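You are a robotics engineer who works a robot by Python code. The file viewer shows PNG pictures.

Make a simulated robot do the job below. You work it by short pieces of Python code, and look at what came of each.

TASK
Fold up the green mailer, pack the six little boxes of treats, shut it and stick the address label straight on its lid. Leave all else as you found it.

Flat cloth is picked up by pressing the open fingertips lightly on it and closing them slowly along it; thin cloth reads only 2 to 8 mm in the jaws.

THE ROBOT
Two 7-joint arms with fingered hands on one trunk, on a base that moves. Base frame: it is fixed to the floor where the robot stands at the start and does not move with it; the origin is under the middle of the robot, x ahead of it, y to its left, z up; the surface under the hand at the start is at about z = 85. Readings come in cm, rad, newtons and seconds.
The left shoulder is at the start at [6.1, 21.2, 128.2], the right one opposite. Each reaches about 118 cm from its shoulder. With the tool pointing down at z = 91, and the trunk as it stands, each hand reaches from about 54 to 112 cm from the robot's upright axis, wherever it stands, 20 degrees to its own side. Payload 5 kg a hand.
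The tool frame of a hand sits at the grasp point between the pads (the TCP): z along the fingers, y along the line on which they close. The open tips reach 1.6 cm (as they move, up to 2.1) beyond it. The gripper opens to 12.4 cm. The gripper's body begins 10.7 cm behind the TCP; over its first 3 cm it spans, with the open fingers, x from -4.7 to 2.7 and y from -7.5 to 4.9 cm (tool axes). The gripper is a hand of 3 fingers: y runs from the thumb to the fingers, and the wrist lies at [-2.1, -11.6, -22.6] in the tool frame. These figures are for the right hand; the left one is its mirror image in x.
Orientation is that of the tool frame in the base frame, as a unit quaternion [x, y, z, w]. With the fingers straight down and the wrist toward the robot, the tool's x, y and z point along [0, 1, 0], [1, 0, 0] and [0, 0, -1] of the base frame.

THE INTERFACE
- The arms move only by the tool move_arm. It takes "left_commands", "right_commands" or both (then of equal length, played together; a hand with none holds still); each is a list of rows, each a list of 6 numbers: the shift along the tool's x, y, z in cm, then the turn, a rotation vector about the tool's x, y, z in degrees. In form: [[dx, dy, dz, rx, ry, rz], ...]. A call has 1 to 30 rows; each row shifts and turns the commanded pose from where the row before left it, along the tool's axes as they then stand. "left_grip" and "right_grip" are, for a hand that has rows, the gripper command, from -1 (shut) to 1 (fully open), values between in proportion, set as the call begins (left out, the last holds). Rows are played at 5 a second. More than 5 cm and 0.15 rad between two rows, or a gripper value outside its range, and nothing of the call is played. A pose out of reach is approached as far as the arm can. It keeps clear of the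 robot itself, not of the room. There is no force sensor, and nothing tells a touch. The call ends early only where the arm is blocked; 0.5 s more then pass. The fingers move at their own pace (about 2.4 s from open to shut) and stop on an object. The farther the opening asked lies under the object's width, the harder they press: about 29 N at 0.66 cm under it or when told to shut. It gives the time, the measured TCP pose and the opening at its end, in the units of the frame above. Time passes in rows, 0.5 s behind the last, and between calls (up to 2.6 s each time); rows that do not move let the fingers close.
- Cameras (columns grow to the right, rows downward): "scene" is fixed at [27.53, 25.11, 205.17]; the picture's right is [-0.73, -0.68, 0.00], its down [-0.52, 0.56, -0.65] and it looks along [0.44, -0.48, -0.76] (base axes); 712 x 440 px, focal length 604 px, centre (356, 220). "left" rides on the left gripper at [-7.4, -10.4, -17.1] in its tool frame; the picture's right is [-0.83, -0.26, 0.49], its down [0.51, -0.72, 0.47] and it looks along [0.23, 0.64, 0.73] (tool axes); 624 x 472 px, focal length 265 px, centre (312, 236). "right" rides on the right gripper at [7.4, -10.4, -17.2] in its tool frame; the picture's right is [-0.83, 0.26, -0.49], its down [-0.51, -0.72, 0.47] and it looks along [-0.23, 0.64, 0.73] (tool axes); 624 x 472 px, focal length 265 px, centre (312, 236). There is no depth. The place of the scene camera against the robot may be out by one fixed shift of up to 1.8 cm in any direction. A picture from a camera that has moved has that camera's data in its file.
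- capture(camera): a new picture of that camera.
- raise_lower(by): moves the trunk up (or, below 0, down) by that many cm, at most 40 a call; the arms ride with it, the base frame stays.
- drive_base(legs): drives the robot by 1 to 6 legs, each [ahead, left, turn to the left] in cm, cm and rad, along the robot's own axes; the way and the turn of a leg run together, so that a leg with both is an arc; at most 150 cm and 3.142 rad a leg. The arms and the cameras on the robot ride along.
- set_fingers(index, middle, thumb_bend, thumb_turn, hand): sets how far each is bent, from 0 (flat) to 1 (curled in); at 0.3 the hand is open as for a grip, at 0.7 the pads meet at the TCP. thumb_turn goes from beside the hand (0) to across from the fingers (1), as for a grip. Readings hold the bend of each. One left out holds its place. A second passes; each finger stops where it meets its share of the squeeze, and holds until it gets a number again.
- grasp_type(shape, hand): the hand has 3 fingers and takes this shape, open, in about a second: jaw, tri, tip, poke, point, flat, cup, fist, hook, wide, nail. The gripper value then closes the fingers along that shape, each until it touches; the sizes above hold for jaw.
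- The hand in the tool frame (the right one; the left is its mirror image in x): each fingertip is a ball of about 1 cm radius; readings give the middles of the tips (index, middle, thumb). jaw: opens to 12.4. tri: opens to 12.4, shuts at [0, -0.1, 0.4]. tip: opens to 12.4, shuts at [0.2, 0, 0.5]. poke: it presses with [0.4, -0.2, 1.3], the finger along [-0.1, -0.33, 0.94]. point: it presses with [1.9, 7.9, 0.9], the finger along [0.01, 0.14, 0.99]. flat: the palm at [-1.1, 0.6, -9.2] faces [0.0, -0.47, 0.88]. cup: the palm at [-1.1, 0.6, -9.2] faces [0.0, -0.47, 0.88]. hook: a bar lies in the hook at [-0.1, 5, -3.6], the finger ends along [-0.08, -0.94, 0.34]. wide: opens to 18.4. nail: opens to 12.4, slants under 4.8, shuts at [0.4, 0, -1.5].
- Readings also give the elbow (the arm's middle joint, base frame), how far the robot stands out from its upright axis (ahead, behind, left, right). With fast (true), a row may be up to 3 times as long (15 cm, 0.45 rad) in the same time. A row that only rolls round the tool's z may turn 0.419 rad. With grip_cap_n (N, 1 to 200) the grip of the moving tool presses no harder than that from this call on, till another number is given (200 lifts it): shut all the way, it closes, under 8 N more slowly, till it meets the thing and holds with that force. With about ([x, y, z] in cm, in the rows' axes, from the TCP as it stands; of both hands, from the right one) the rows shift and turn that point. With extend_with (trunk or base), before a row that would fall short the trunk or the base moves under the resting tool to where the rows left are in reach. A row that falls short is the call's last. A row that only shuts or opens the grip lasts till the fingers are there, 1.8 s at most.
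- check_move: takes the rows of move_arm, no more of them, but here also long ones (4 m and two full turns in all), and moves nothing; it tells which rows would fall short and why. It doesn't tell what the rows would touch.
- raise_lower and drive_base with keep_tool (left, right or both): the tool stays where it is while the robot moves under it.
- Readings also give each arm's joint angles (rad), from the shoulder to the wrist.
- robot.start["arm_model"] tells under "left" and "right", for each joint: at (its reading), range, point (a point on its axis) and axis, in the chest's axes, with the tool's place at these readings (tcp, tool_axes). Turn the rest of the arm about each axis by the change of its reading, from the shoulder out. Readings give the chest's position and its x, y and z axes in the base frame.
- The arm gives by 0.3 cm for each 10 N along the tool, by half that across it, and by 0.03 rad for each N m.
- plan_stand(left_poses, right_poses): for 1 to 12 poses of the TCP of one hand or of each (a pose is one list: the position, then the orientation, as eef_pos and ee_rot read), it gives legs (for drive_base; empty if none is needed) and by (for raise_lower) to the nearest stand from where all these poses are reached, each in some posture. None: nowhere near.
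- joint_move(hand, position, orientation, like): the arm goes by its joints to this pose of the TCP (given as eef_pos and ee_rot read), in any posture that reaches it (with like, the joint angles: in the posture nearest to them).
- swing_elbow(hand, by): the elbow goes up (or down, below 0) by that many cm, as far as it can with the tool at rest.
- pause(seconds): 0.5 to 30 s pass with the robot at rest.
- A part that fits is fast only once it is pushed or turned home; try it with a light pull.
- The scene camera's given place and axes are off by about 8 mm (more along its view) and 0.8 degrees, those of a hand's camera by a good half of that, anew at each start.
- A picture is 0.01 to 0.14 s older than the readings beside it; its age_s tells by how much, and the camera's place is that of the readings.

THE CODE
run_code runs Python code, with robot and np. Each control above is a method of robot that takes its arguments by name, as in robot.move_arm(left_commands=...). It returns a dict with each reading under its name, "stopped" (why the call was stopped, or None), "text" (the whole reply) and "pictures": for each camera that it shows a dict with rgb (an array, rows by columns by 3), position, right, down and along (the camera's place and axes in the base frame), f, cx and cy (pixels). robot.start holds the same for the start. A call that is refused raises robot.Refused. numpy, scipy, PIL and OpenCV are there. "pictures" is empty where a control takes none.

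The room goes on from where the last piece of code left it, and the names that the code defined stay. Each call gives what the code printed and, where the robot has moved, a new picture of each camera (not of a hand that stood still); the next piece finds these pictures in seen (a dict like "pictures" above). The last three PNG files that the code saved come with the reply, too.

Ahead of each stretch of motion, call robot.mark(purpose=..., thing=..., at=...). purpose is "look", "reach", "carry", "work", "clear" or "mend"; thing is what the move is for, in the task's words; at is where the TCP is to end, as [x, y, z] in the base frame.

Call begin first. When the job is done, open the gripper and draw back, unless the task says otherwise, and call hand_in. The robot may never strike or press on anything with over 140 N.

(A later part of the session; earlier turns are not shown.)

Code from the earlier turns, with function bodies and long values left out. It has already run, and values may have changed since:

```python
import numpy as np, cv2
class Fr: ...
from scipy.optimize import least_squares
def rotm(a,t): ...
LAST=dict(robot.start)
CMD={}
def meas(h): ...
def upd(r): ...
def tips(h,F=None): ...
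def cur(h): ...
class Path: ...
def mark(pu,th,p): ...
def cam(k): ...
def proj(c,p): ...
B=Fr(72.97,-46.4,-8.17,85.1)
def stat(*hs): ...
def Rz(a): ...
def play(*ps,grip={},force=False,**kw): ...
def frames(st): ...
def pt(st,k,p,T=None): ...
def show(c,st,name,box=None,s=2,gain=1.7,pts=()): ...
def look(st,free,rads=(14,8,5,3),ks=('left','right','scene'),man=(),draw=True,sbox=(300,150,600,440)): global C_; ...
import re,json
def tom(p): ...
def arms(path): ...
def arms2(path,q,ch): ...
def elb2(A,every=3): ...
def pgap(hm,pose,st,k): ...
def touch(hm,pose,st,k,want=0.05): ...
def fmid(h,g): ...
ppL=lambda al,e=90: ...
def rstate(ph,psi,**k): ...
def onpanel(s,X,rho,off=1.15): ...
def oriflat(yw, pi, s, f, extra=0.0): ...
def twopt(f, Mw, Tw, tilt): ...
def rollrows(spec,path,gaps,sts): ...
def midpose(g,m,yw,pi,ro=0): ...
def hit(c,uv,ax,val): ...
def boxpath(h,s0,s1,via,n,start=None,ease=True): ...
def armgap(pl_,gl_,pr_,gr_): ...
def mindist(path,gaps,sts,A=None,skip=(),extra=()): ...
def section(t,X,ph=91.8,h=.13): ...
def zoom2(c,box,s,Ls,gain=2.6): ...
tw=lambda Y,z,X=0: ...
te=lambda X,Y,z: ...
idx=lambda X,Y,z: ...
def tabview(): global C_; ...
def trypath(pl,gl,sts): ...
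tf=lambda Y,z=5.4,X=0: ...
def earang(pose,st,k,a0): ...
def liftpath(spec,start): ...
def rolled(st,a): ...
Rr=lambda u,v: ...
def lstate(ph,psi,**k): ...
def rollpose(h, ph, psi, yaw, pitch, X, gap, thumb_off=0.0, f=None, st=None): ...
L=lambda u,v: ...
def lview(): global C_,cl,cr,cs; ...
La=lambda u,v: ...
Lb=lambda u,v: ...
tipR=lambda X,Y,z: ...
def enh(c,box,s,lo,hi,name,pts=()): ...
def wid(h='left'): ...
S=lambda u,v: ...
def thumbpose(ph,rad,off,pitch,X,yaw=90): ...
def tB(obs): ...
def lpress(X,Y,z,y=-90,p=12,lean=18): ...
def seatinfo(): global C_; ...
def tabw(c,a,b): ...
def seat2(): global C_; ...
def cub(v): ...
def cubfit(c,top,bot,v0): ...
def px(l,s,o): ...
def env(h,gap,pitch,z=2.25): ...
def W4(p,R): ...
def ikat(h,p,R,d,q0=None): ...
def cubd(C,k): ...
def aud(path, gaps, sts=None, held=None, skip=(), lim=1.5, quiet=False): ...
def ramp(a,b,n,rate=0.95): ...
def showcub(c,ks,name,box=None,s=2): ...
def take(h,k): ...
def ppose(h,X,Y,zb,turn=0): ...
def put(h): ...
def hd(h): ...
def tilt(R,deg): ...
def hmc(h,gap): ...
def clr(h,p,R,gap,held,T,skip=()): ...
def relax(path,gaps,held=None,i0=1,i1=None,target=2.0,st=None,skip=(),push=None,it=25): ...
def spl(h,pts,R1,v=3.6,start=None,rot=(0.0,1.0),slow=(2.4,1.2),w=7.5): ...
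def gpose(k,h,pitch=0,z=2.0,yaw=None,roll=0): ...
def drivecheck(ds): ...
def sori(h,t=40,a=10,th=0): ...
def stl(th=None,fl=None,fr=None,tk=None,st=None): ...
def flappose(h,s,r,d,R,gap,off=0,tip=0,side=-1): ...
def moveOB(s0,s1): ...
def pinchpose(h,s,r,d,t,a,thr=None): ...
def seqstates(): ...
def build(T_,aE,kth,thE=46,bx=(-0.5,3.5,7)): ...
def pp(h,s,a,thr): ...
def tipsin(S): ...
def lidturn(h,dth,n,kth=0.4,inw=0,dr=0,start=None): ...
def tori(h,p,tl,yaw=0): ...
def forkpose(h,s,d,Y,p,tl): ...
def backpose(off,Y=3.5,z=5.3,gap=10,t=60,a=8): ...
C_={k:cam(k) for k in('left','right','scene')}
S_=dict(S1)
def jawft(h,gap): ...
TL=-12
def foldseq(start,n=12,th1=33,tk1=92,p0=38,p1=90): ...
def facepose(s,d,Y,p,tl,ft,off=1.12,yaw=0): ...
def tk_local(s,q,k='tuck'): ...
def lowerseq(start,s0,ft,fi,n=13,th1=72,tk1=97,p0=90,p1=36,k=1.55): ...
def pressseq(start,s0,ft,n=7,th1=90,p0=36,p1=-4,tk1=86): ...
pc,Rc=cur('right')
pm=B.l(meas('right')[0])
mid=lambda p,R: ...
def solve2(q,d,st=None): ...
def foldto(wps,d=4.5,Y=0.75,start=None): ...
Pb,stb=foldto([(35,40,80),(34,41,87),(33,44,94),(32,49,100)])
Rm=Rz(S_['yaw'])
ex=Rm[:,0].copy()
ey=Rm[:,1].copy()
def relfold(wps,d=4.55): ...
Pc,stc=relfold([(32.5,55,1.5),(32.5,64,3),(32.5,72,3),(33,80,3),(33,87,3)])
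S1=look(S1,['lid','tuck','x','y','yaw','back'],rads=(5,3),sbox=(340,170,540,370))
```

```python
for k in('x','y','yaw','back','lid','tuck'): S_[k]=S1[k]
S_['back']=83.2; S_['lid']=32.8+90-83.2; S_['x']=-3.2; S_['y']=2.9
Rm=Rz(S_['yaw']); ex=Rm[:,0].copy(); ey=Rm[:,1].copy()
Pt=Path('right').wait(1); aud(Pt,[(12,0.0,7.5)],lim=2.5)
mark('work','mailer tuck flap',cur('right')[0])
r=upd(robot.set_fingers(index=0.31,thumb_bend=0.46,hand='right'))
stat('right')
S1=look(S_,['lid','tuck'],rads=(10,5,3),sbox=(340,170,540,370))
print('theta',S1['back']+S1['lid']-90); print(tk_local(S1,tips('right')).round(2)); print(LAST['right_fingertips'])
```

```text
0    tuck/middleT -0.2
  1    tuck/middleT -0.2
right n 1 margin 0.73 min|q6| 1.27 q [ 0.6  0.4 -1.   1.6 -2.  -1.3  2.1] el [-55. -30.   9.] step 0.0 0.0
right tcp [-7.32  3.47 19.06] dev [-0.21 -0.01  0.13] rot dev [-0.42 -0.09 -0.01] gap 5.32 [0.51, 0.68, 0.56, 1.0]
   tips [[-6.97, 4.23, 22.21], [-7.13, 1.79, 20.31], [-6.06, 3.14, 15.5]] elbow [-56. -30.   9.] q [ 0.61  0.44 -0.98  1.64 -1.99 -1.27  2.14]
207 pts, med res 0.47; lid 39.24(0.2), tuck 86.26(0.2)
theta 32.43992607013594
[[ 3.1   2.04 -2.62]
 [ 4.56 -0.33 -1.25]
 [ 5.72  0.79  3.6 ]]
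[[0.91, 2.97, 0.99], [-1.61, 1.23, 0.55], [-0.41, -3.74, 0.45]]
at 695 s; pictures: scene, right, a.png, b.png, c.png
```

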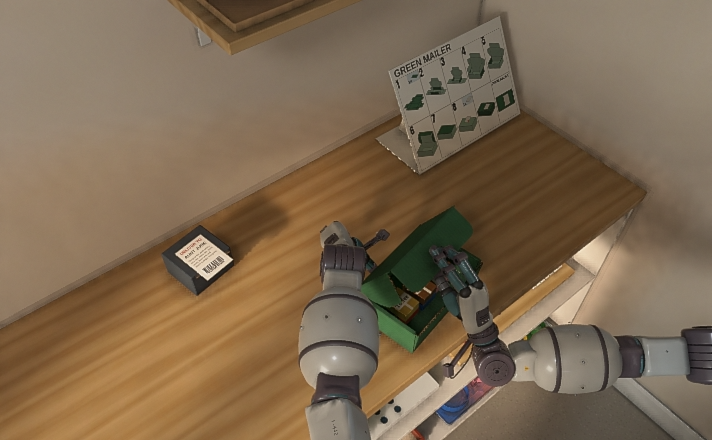

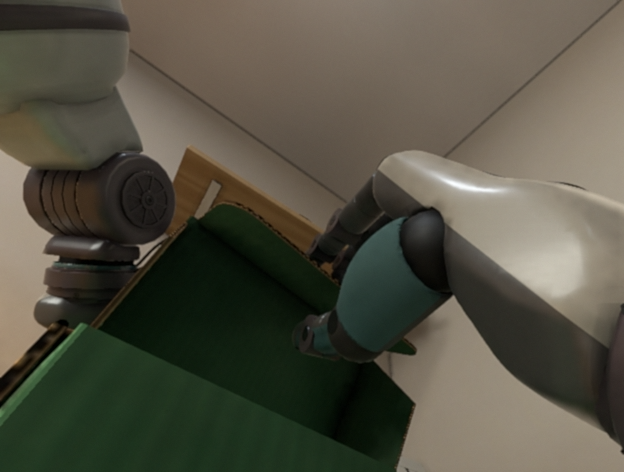

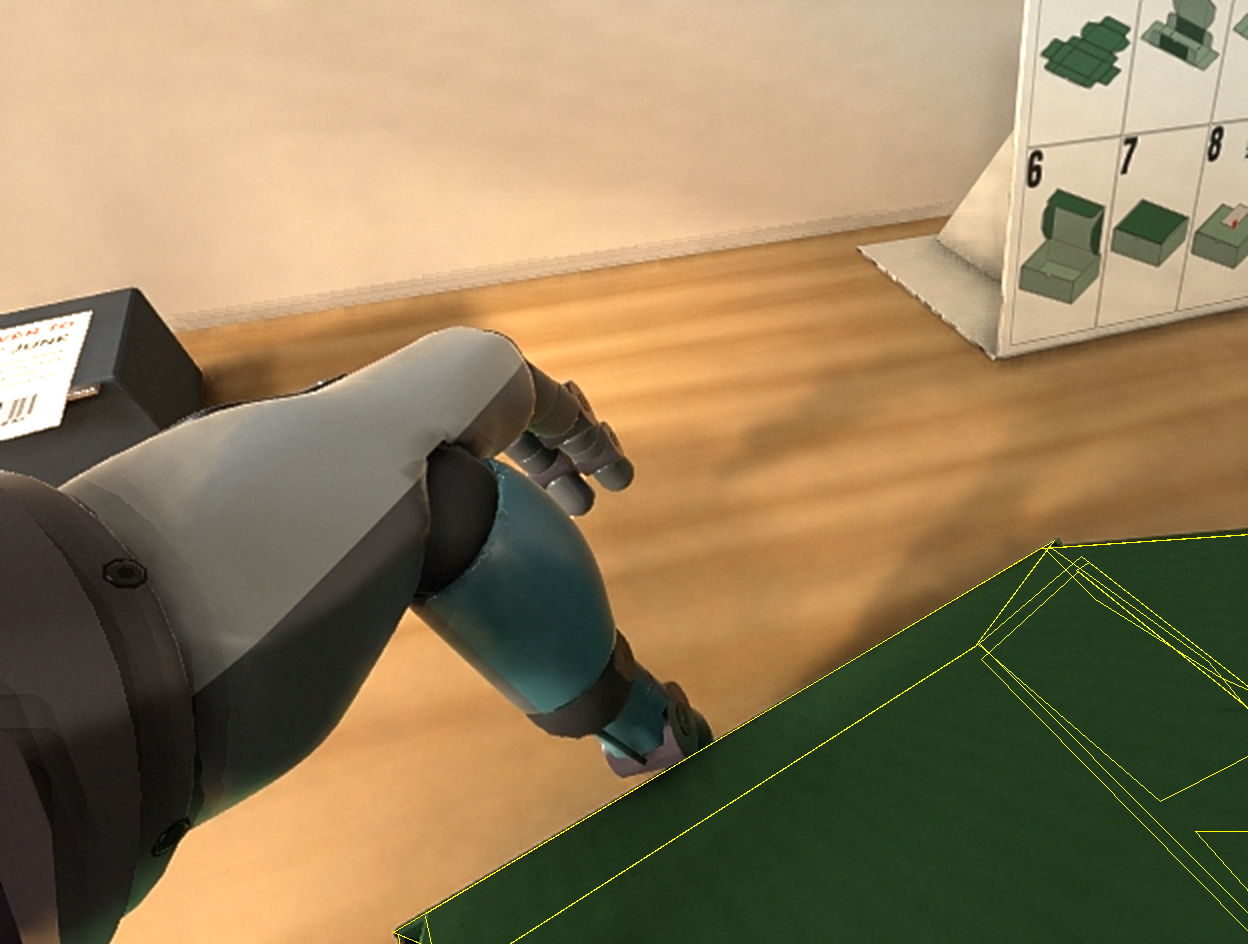

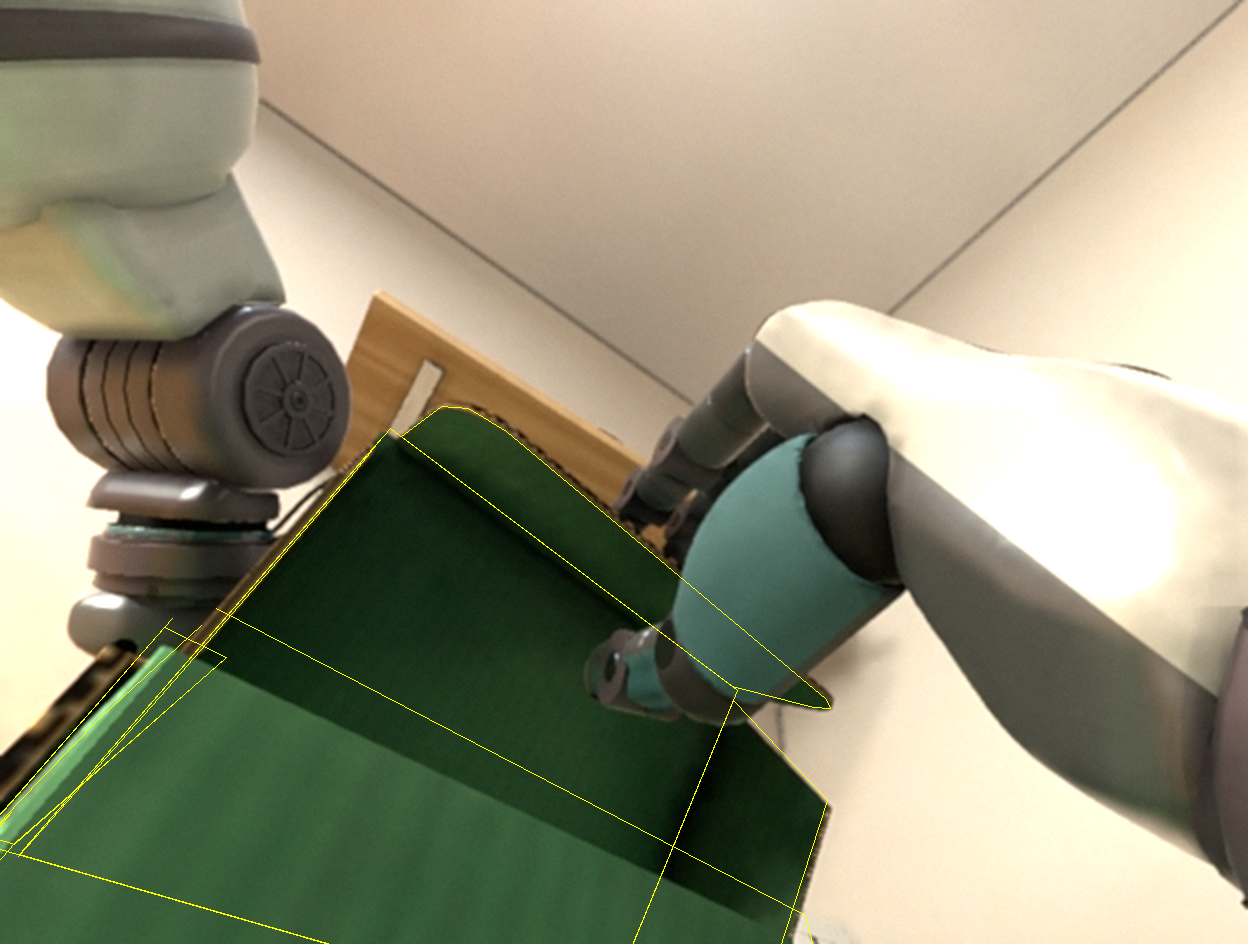

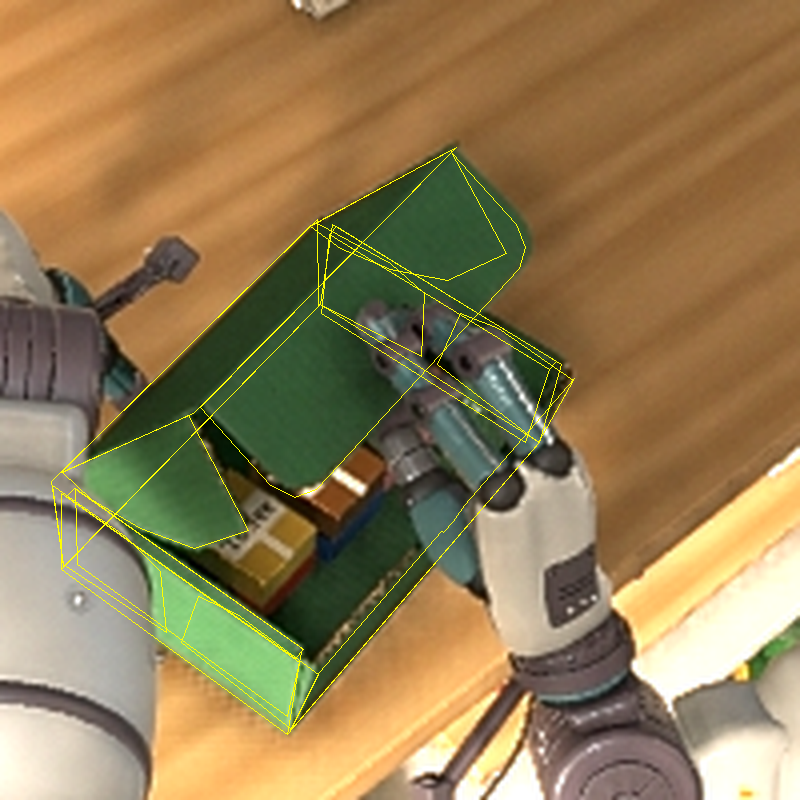

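```python
r=robot.capture(camera='right'); print({k:v for k,v in r.items() if k.startswith('right') or k=='clock'})
```

```text
{}
at 695 s; pictures: none, as the robot has not moved
```

```python
c=cam('right'); print(np.abs(c['rgb'].astype(int)-C_['right']['rgb']).mean()); print(r['text'][:400]); print(LAST['text'][:900])
show(c,None,'a.png',(250,150,450,400),4,gain=2.0,pts=[proj(c,B.w(p)) for p in tips('right')])
```

```text
13.172051553672317
taken
clock: 694.5
left_eef_pos: [86.32, -39.96, 90.64]
left_ee_rot: [0.734, 0.627, -0.196, 0.172]
left_finger_gap: 10.21
left_shape: jaw
left_bend: [0.38, 0.38, 0.37, 0.98]
left_fingertips: [[-0.79, 5.95, 0.46], [1.66, 5.82, 0.44], [0.03, -6.19, 0.42]]
left_joint angles: [1.251, 0.449, -1.164, 1.244, 0.942, -0.724, 0.92]
left_elbow: [45.27, 5.84, 112.32]
right_eef_pos: [66.22, -41.93, 104.16]
right_ee_rot: [0.491, 0.385, 0.508, 0.594]
right_finger_gap: 5.32
right_shape: fingers
right_bend: [0.51, 0.68, 0.56, 1.0]
right_fingertips: [[0.91, 2.97, 0.99], [-1.61, 1.23, 0.55], [-0.41, -3.74, 0.45]]
right_joint angles: [0.609, 0.442, -0.981, 1.639, -1.993, -1.271, 2.143]
right_elbow: [13.68, -68.3, 93.84]
trunk travel left (down, up): [-53.2, 3.1]
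robot x, y, heading: [-1.15, -27.31, -0.139]
stands out: [97.8, 26.0, 48.5, 48.2]
chest position: [-0.36, -27.06, 135.36]
chest axes: [[0.9612, -0.137, -
Traceback (most recent call last):
  File "code331", line 2, in <module>
    show(c,None,'a.png',(250,150,450,400),4,gain=2.0,pts=[proj(c,B.w(p)) for p in tips('right')])
    ~~~~^^^^^^^^^^^^^^^^^^^^^^^^^^^^^^^^^^^^^^^^^^^^^^^^^^^^^^^^^^^^^^^^^^^^^^^^^^^^^^^^^^^^^^^^^
  File "code35", line 36, in show
    zoom(c,box or (0,0,c['rgb'].shape[1],c['rgb'].shape[0]),s,name,pts,gain,wire(st) if st else ())
    ~~~~^^^^^^^^^^^^^^^^^^^^^^^^^^^^^^^^^^^^^^^^^^^^^^^^^^^^^^^^^^^^^^^^^^^^^^^^^^^^^^^^^^^^^^^^^^^
  File "code12", line 7, in zoom
    u=(proj(c,B.w(p))-box[:2])*s; d.ellipse([u[0]-3,u[1]-3,u[0]+3,u[1]+3],outline=(255,0,0))
              ~~~^^^
  File "code4", line 5, in w
    def w(s,p): return np.asarray(p,float)@s.R.T+s.o
                       ~~~~~~~~~~~~~~~~~~~^~~~~~
ValueError: matmul: Input operand 1 has a mismatch in its core dimension 0, with gufunc signature (n?,k),(k,m?)->(n?,m?) (size 3 is different from 2)
at 695 s; pictures: none, as the robot has not moved
```

```python
pm,Rmm=meas('right'); Rb=B.R.T@Rmm; pb=B.l(pm)
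show(c,S1,'a.png',(200,120,480,420),4,gain=2.0,pts=list(tips('right'))+list(jawft('right',(12,0.45,7.5))@Rb.T+pb))
show(cam('scene'),S1,'c.png',(340,170,540,370),5,gain=1.6,pts=list(jawft('right',(12,0.45,7.5))@Rb.T+pb))
t=robot.check_move(right_commands=[[0.]*6])['text']; print(t)
a=np.array(json.loads(re.search(r'right fingertips at the last pose.*?: (\[\[.*?\]\])',t).group(1))); print((a-CMD['right'][0])@CMD['right'][1])
```

```text
every row is in reach
right fingertips at the last pose, as now bent (base frame): [[66.9, -41.3, 107.2], [66.3, -43.6, 105.2], [67.6, -42.4, 100.5]]
[[ 0.88  2.98  1.02]
 [-1.59  1.18  0.46]
 [-0.39 -3.7   0.43]]
at 695 s; pictures: scene, a.png, c.png
```

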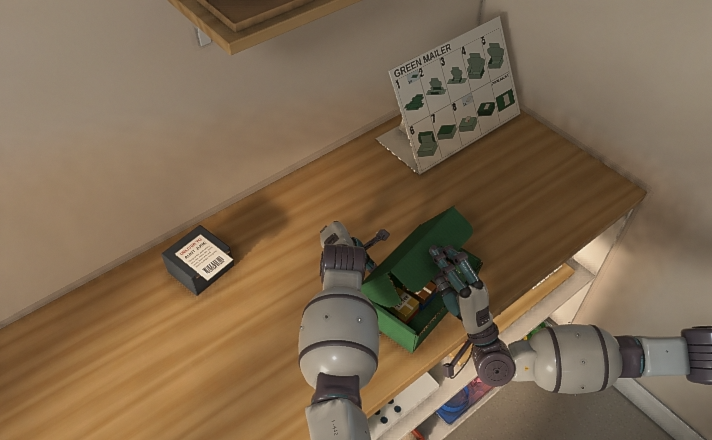

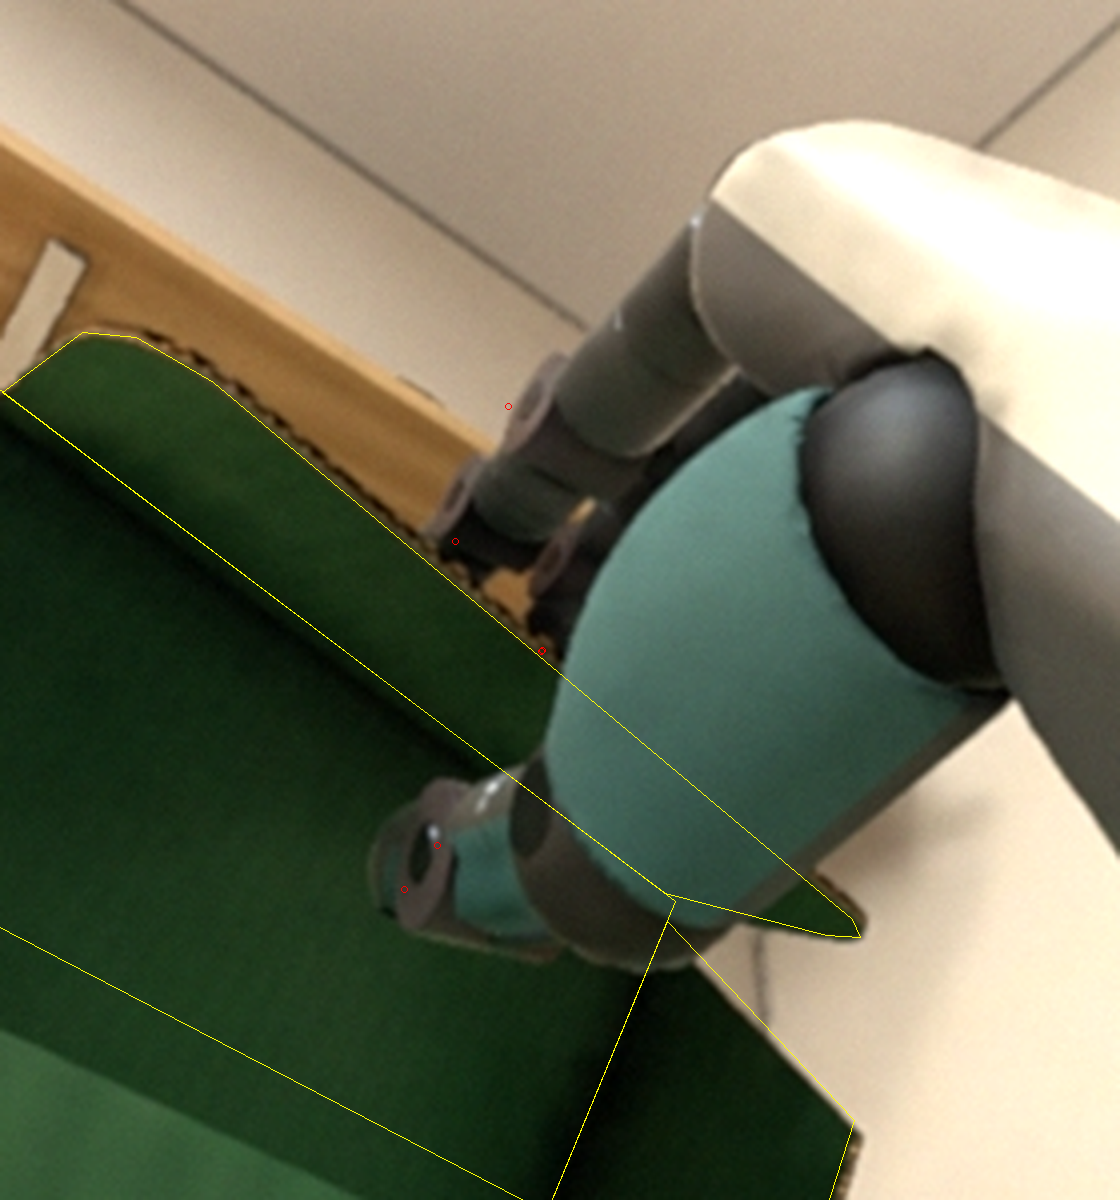

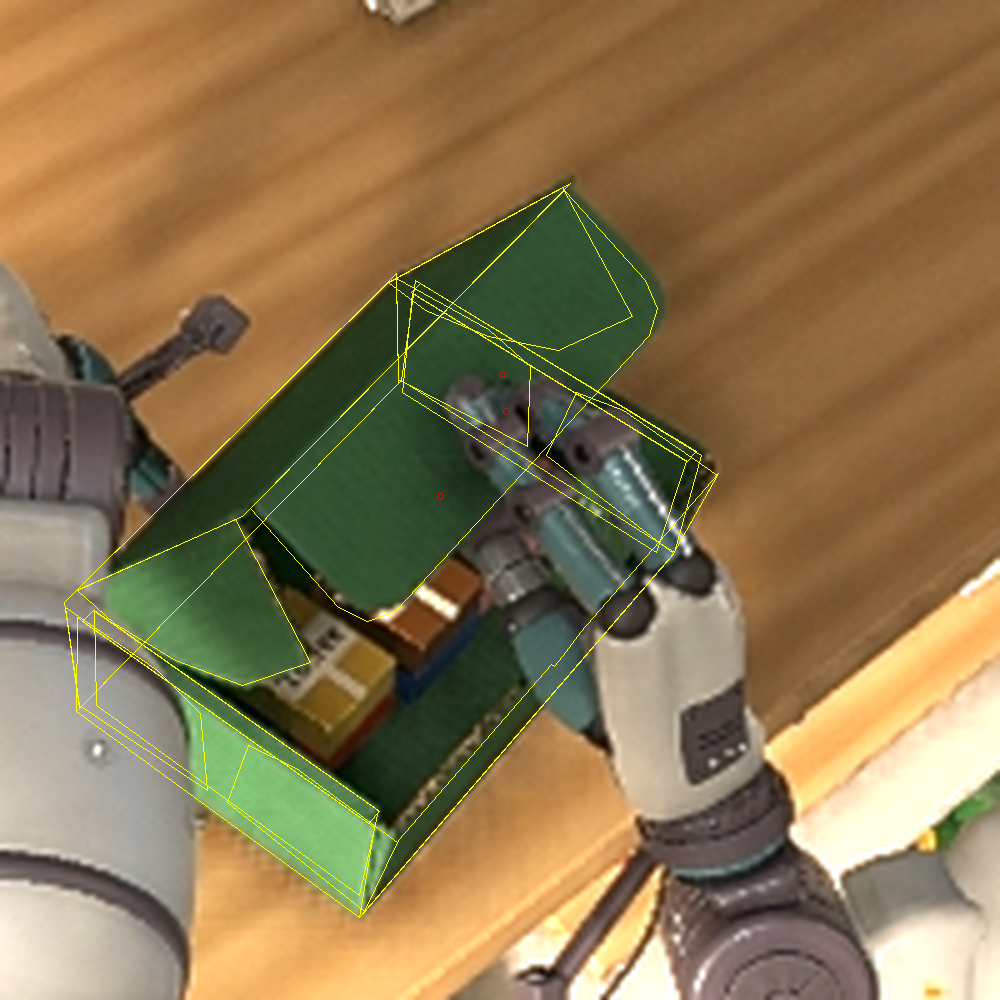

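```python
S_['lid']=S1['lid']; S_['tuck']=S1['tuck']
print('left thumb in back frame',((tips('left')[2]-frames(S_)['back'][1])@frames(S_)['back'][0]-[8.15,0,0]).round(2))
ftm=np.array([-1.61,1.23,0.55]); G3=(12.0,0.45,7.5); ft=jawft('right',G3); ft[1]=ftm
def lowerrel(n=14,th1=72,tk1=98,p1=36,k=1.55,dyaw=2.0):
    P=Path('right'); p0,R0=P.P[0]; s0=dict(S_); sts=[s0]; th0=s0['back']+s0['lid']-90; tk0=s0['tuck']
    l=tk_local(s0,p0+R0@ftm); pp0=np.degrees(np.arctan2(R0[2,1],R0[:,1]@ex)); lag0=th0+tk0-pp0; print('l',l,'p',pp0)
    for i in range(1,n+1):
        u=i/n; th=th0+(th1-th0)*(0.55*u+0.45*u*u); tk=tk0+(tk1-tk0)*min(1,1.8*u); s=stl(th,tk=tk,fl=89,fr=89,st=s0); w=1-(1-u)**k; p=pp0+(p1-pp0)*w; lag=th+tk-p
        R=Rz(dyaw*u)@rotm(-ey,np.radians(p-pp0))@R0
        P.P.append((pt(s,'tuck',(32+l[0]-np.radians(lag-lag0),l[1],l[2]))-R@ftm,R)); sts.append(s)
    return P,sts
P4,st4=lowerrel()
for (p,R),s in list(zip(P4.P,st4))[::2]: print(round(s['back']+s['lid']-90),round(s['tuck']),tk_local(s,p+R@ft[1]).round(2),tk_local(s,p+R@ft[0],'lid').round(2),tom(pt(s,'tuck',(39.1,0))).round(1))
aud(P4,[(4,.45,5.2),(6,.45,6.2),(8,.45,7.2),(10,.45,7.5),G3],st4,lim=1.0)
pl=Path('left'); pl.by(-1.8*ey-0.15*ex,n=3); aud(pl,[10],lim=1.5)
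print(np.round([g[0] for g in armgap(pl,[10],P4,[G3])],1))
```

```text
left thumb in back frame [ 5.22  3.36 -1.39]
l [ 4.45 -0.37 -1.03] p 102.99341318445656
32 86 [ 4.45 -0.37 -1.03] [22.45  2.17  2.07] [-5.7 -0.  18. ]
36 89 [ 4.09 -0.37 -1.03] [21.27  2.17  0.31] [-6.1  0.  16.8]
40 92 [ 3.73 -0.37 -1.03] [19.78  2.19 -1.07] [-6.4 -0.  15.4]
45 95 [ 3.39 -0.37 -1.03] [18.11  2.21 -1.99] [-6.7  0.  13.7]
51 98 [ 3.07 -0.37 -1.03] [16.46  2.24 -2.46] [-6.9 -0.  12. ]
57 98 [ 2.81 -0.37 -1.03] [15.07  2.28 -2.49] [-7.3 -0.  10.2]
64 98 [ 2.58 -0.37 -1.03] [13.89  2.31 -2.22] [-7.4 -0.   8.1]
72 98 [ 2.38 -0.37 -1.03] [13.04  2.34 -1.78] [-7.3  0.   5.9]
  0    tuck/middleT -0.1
  1    tuck/middleT -0.1
  2    tuck/middleT -0.1
  3    tuck/middleT -0.1
  4    tuck/middleT -0.1
  5    tuck/middleT -0.1
  6    tuck/middleT -0.0
  7    tuck/middleT -0.0
  8    tuck/middleT -0.0
  9    tuck/middleT -0.0
  10    tuck/middleT -0.0
  11    tuck/middleT -0.0 lid/middle2 0.8
  12    tuck/middleT -0.1 lid/middle2 0.5
  13    tuck/middleT -0.1 lid/middle2 0.2
  14    tuck/middleT -0.1 lid/middle2 0.0
right n 14 margin 0.34 min|q6| 0.91 q [ 0.5  0.6 -0.8  2.2 -0.5 -1.2  0.9] el [-58. -35.  10.] step 1.1 7.3
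  0    back/thumb2 -0.0 lid/thumb2 -0.0
  1    back/thumb2 -0.1 lid/thumb2 -0.1
  2    back/thumb2 -0.1 lid/thumb2 -0.1
  3    back/thumb2 -0.2 lid/thumb2 -0.2
left n 3 margin 0.82 min|q6| 0.73 q [ 1.3  0.4 -1.2  1.2  0.9 -0.7  0.9] el [-34.  46.  27.] step 0.6 0.0
[ 8.2  7.4  6.7  6.1  5.8  5.7  5.7  5.9  6.3  6.9  7.6  8.2  8.9  9.7
 10.6]
at 695 s; pictures: none, as the robot has not moved
```

```python
P4,st4=lowerrel(p1=41)
Pa=Path('right'); Pa.P=P4.P[:9]
mark('work','mailer lid',P4.P[-1][0])
play(Pa)
stat()
S1=look(st4[8],['lid','tuck'],rads=(14,8,5),draw=False)
S1=look(S1,['lid','tuck','x','y','yaw','front'],rads=(5,3),sbox=(340,170,540,370))
print('theta',S1['back']+S1['lid']-90); print(tk_local(S1,tips('right')).round(2)); print(LAST['right_fingertips'],LAST['left_fingertips'])
```

```text
l [ 4.45 -0.37 -1.03] p 102.99341318445656
left tcp [12.25  8.21  5.49] dev [ 0.01 -0.12  0.07] rot dev [-0.14 -0.28 -0.34] gap 10.15 [0.38, 0.38, 0.37, 0.98]
   tips [[18.19, 7.23, 5.52], [18.09, 9.36, 4.3], [6.19, 8.09, 5.05]] elbow [-35.  48.  27.] q [ 1.25  0.45 -1.17  1.24  0.94 -0.73  0.92]
right tcp [-9.97  2.82 15.15] dev [-0.07 -0.09  0.22] rot dev [-0.29 -0.25 -0.03] gap 8.99 [0.36, 0.69, 0.49, 1.0]
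   tips [[-6.29, 4.53, 19.51], [-8.93, 1.38, 16.08], [-12.18, 1.79, 11.09]] elbow [-61. -35.   9.] q [ 0.49  0.54 -0.85  2.11 -0.96 -0.97  1.2 ]
290 pts, med res 1.11; lid 56.63(0.1), tuck 75.24(3.5)
270 pts, med res 0.61; lid 56.42(0.1), tuck 83.19(3.6), x -3.17(0.0), y 3.07(0.0), yaw 11.21(0.1), front 81.20(0.4)
theta 49.62003133531013
[[-1.05  2.04 -0.71]
 [ 3.63 -0.54 -0.37]
 [ 9.3   0.5   1.18]]
[[1.05, 5.81, 0.8], [-1.57, 1.15, 0.51], [-0.43, -4.71, 0.26]] [[-0.79, 5.95, 0.46], [1.66, 5.82, 0.44], [0.04, -6.06, 0.45]]
at 697 s; pictures: scene, right, a.png, b.png, c.png
```

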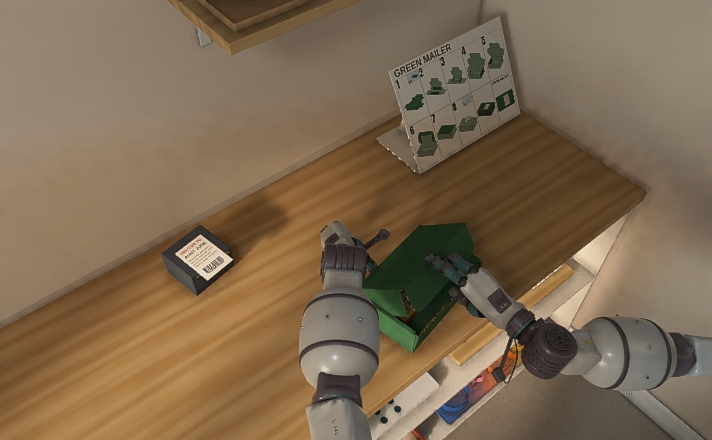

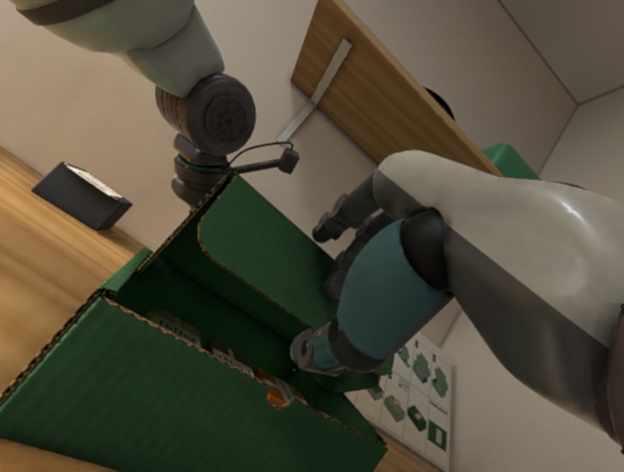

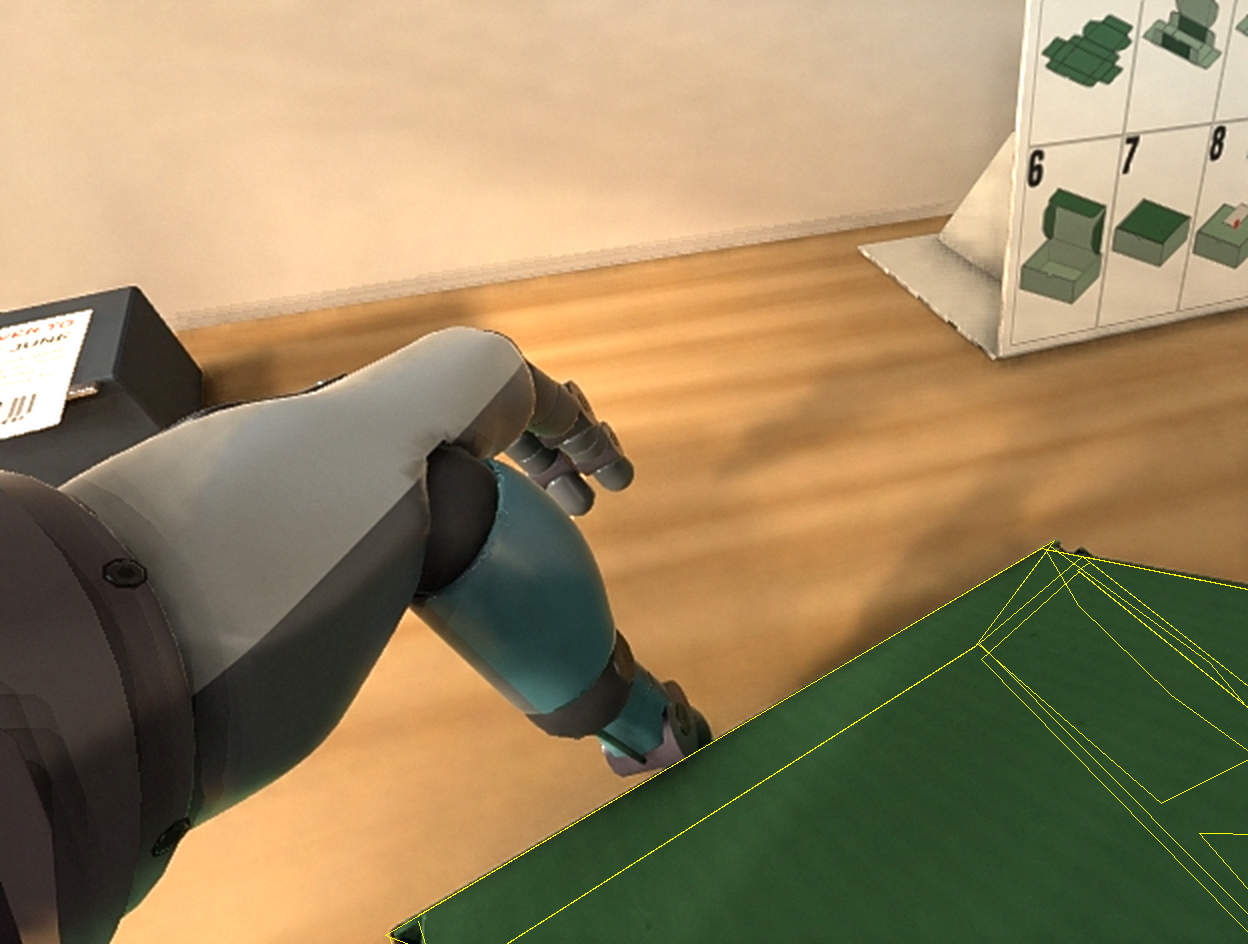

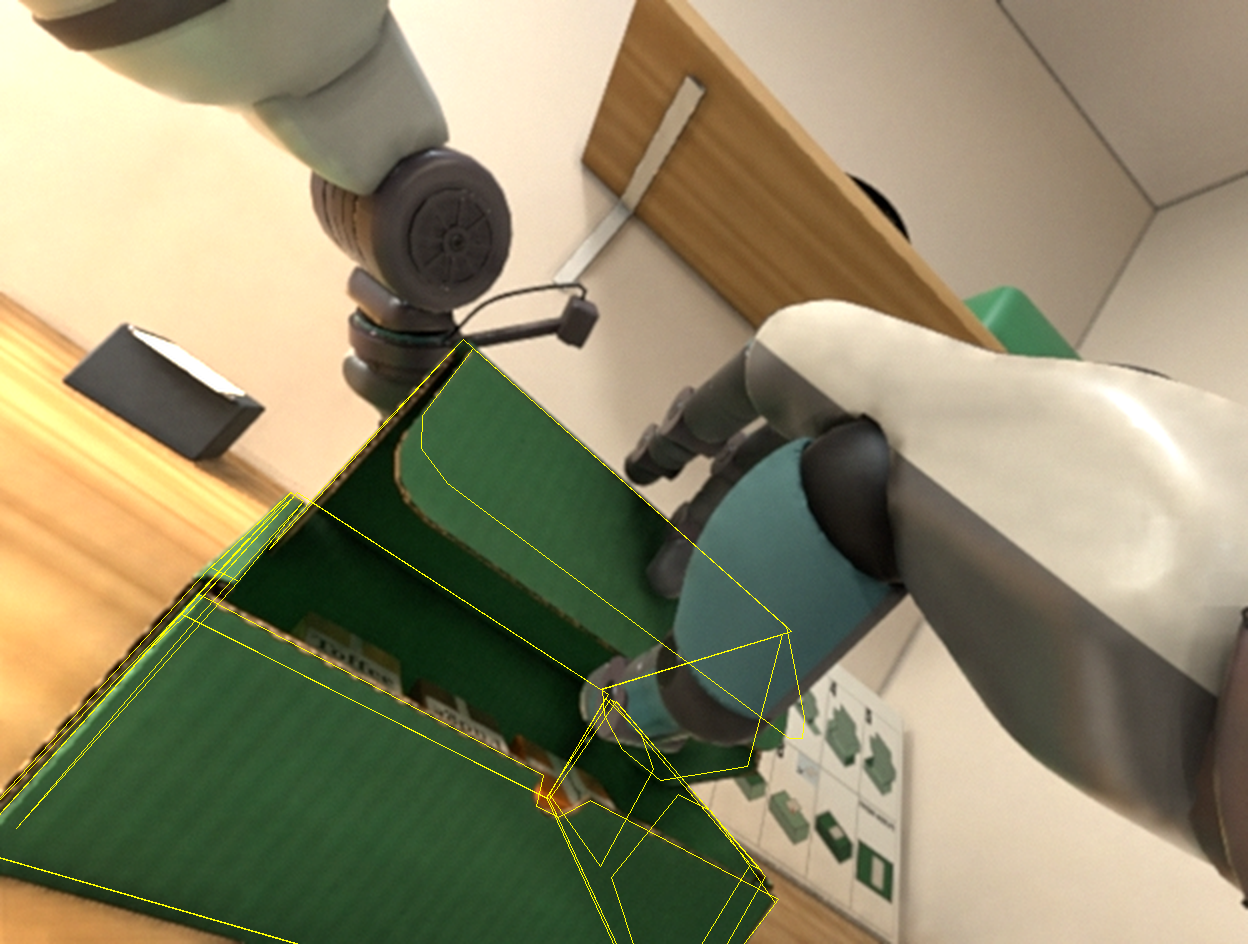

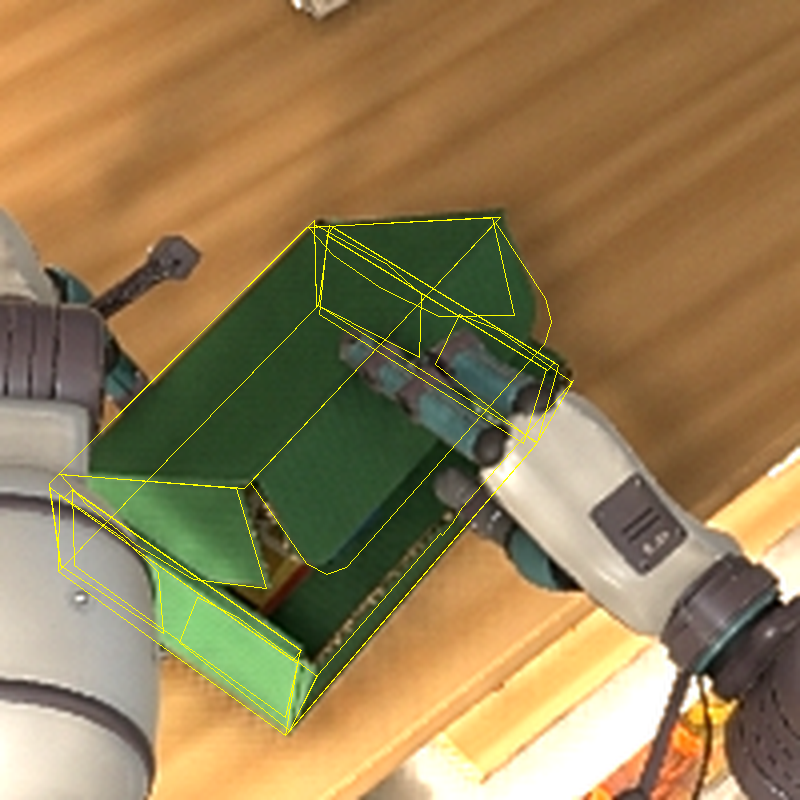

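```python
for tk in (92,96,100):
    s=stl(tk=tk,st=S1); print(tk,[(2*proj(C_['right'],B.w(pt(s,'tuck',p)))).round(0).tolist() for p in [(37.3,11.2),(38.55,10.65),(39.1,9.4),(39.1,2)]],tk_local(s,tips('right')[1]).round(2))
s=stl(tk=97,st=S1)
show(C_['right'],s,'b.png',(60,150,420,460),3,gain=2.2)
```

```text
92 [[409.0, 429.0], [405.0, 464.0], [429.0, 499.0], [593.0, 617.0]] [ 3.53 -0.54 -0.92]
96 [[404.0, 433.0], [399.0, 469.0], [422.0, 505.0], [584.0, 620.0]] [ 3.46 -0.54 -1.16]
100 [[400.0, 438.0], [393.0, 474.0], [416.0, 509.0], [576.0, 622.0]] [ 3.37 -0.54 -1.4 ]
at 697 s; pictures: b.png
```

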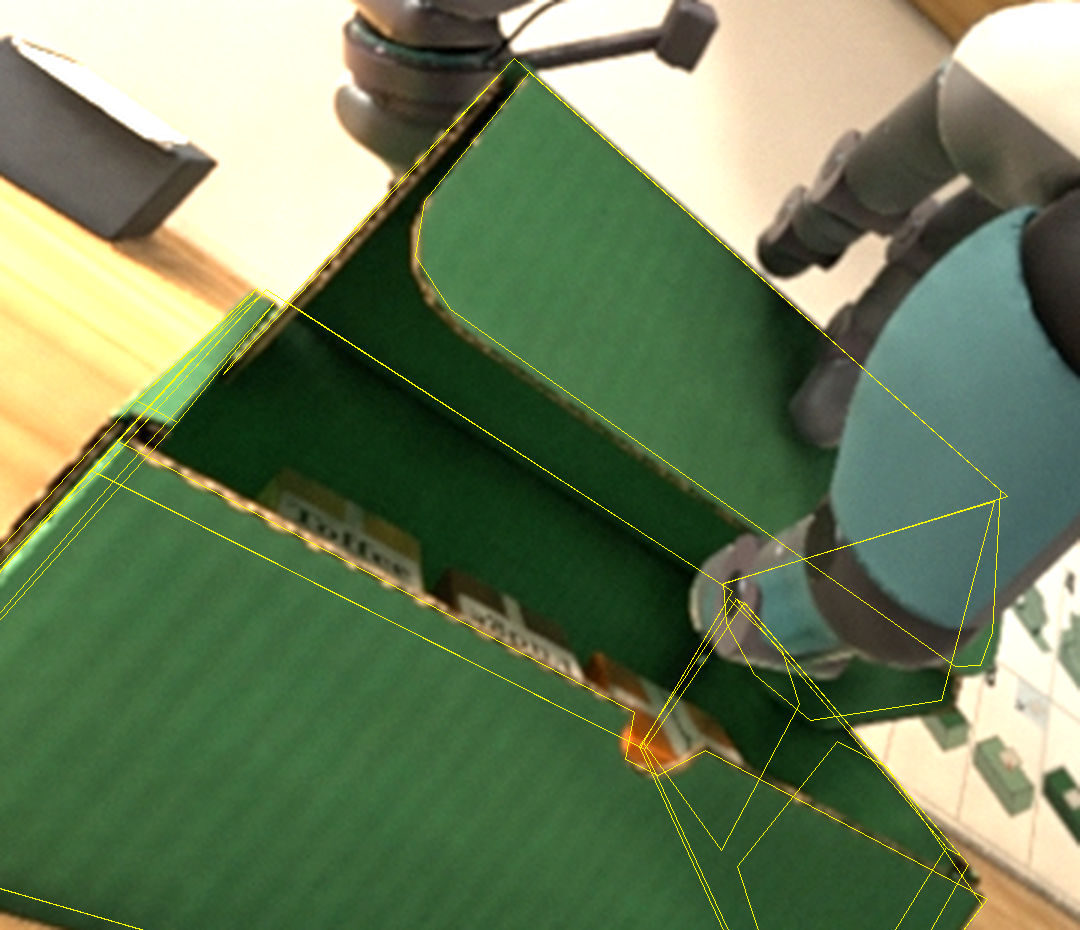

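```python
for k in('x','y','yaw','lid','front'): S_[k]=S1[k]
S_['tuck']=96.5; S_['flapL']=89; S_['flapR']=89
Rm=Rz(S_['yaw']); ex=Rm[:,0].copy(); ey=Rm[:,1].copy()
ftm=np.array([-1.57,1.15,0.51])
P4,st4=lowerrel(n=7,th1=72,tk1=97.5,p1=40,k=1.7,dyaw=0.8)
for gi in(9.8,12):
    ft=jawft('right',(gi,.45,7.3)); ft[1]=ftm
    for (p,R),s in list(zip(P4.P,st4))[1::2]: print(round(s['back']+s['lid']-90),round(s['tuck']),tk_local(s,p+R@ft[1]).round(2),tk_local(s,p+R@ft[0],'lid').round(2),tom(pt(s,'tuck',(39.1,0))).round(1))
aud(P4,[(9.8,.45,7.3)],st4,lim=1.5)
```

```text
l [ 3.59 -0.47 -0.99] p 57.682131594720815
52 97 [ 3.48 -0.47 -0.99] [16.24  2.04 -1.07] [-7.1 -0.  11.8]
57 97 [ 3.26 -0.47 -0.99] [15.29  2.06 -1.12] [-7.4 -0.  10.3]
64 98 [ 3.05 -0.47 -0.99] [14.44  2.07 -0.97] [-7.5  0.   8.3]
72 98 [ 2.87 -0.47 -0.99] [13.76  2.09 -0.7 ] [-7.4 -0.   5.9]
52 97 [ 3.48 -0.47 -0.99] [16.3   2.09 -2.15] [-7.1 -0.  11.8]
57 97 [ 3.26 -0.47 -0.99] [15.12  2.11 -2.18] [-7.4 -0.  10.3]
64 98 [ 3.05 -0.47 -0.99] [14.06  2.13 -1.99] [-7.5  0.   8.3]
72 98 [ 2.87 -0.47 -0.99] [13.2   2.15 -1.63] [-7.4 -0.   5.9]
  0    tuck/middleT -0.1 lid/indexT 0.1
  1    tuck/middleT -0.1 lid/indexT -0.0
  2    tuck/middleT -0.1 lid/indexT -0.0 front/thumbT 1.4
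  3    tuck/middleT -0.1 lid/indexT -0.0 front/thumbT 1.2
  4    tuck/middleT -0.1 lid/indexT -0.1 front/thumbT 1.0
  5    tuck/middleT -0.1 lid/indexT -0.1 front/thumbT 1.0
  6    lid/indexT -0.3 tuck/middleT -0.2 front/thumbT 1.2
  7    lid/indexT -0.4 tuck/middleT -0.2
right n 7 margin 0.35 min|q6| 0.97 q [ 0.5  0.6 -0.9  2.1 -0.6 -1.1  1. ] el [-59. -36.  11.] step 1.2 4.1
at 697 s; pictures: none, as the robot has not moved
```

```python
P4,st4=lowerrel(n=7,th1=72,tk1=97.5,p1=41,k=1.6,dyaw=0.8)
play(P4)
stat()
S1=look(st4[-1],['lid'],rads=(14,8,5),draw=False)
S1=look(S1,['lid','x','y','yaw'],rads=(5,3),sbox=(340,190,540,390))
print('theta',S1['back']+S1['lid']-90); print(tk_local(S1,tips('right')).round(2),tk_local(S1,tips('right')[0],'lid').round(2)); print(LAST['right_fingertips'],LAST['left_fingertips'])
```

```text
l [ 3.59 -0.47 -0.99] p 57.682131594720815
left tcp [12.26  8.24  5.52] dev [ 0.03 -0.1   0.1 ] rot dev [-0.34 -0.29 -0.35] gap 9.94 [0.38, 0.38, 0.38, 0.99]
   tips [[18.2, 7.25, 5.55], [18.1, 9.38, 4.33], [6.21, 8.09, 5.18]] elbow [-35.  48.  27.] q [ 1.25  0.45 -1.17  1.24  0.94 -0.72  0.92]
right tcp [-12.01   2.44   9.8 ] dev [-0.19 -0.08  0.25] rot dev [ 0.19 -0.67  0.  ] gap 8.91 [0.36, 0.71, 0.49, 1.0]
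   tips [[-7.41, 4.22, 12.84], [-11.28, 0.98, 10.22], [-15.23, 1.19, 6.56]] elbow [-59. -36.  11.] q [ 0.52  0.57 -0.87  2.14 -0.61 -1.09  0.99]
344 pts, med res 1.43; lid 79.55(0.1)
289 pts, med res 0.98; lid 79.57(0.1), x -3.16(0.0), y 3.05(0.0), yaw 11.23(0.1)
theta 72.76933551270915
[[-0.54  1.98  2.15]
 [ 2.79 -0.45 -1.77]
 [ 7.05  0.53 -4.93]] [13.88  1.98 -0.82]
[[0.9, 5.67, 0.79], [-1.56, 0.56, 0.32], [-0.43, -4.71, 0.26]] [[-0.79, 5.95, 0.46], [1.66, 5.82, 0.44], [-0.03, -6.05, 0.38]]
at 699 s; pictures: scene, right, a.png, b.png, c.png
```

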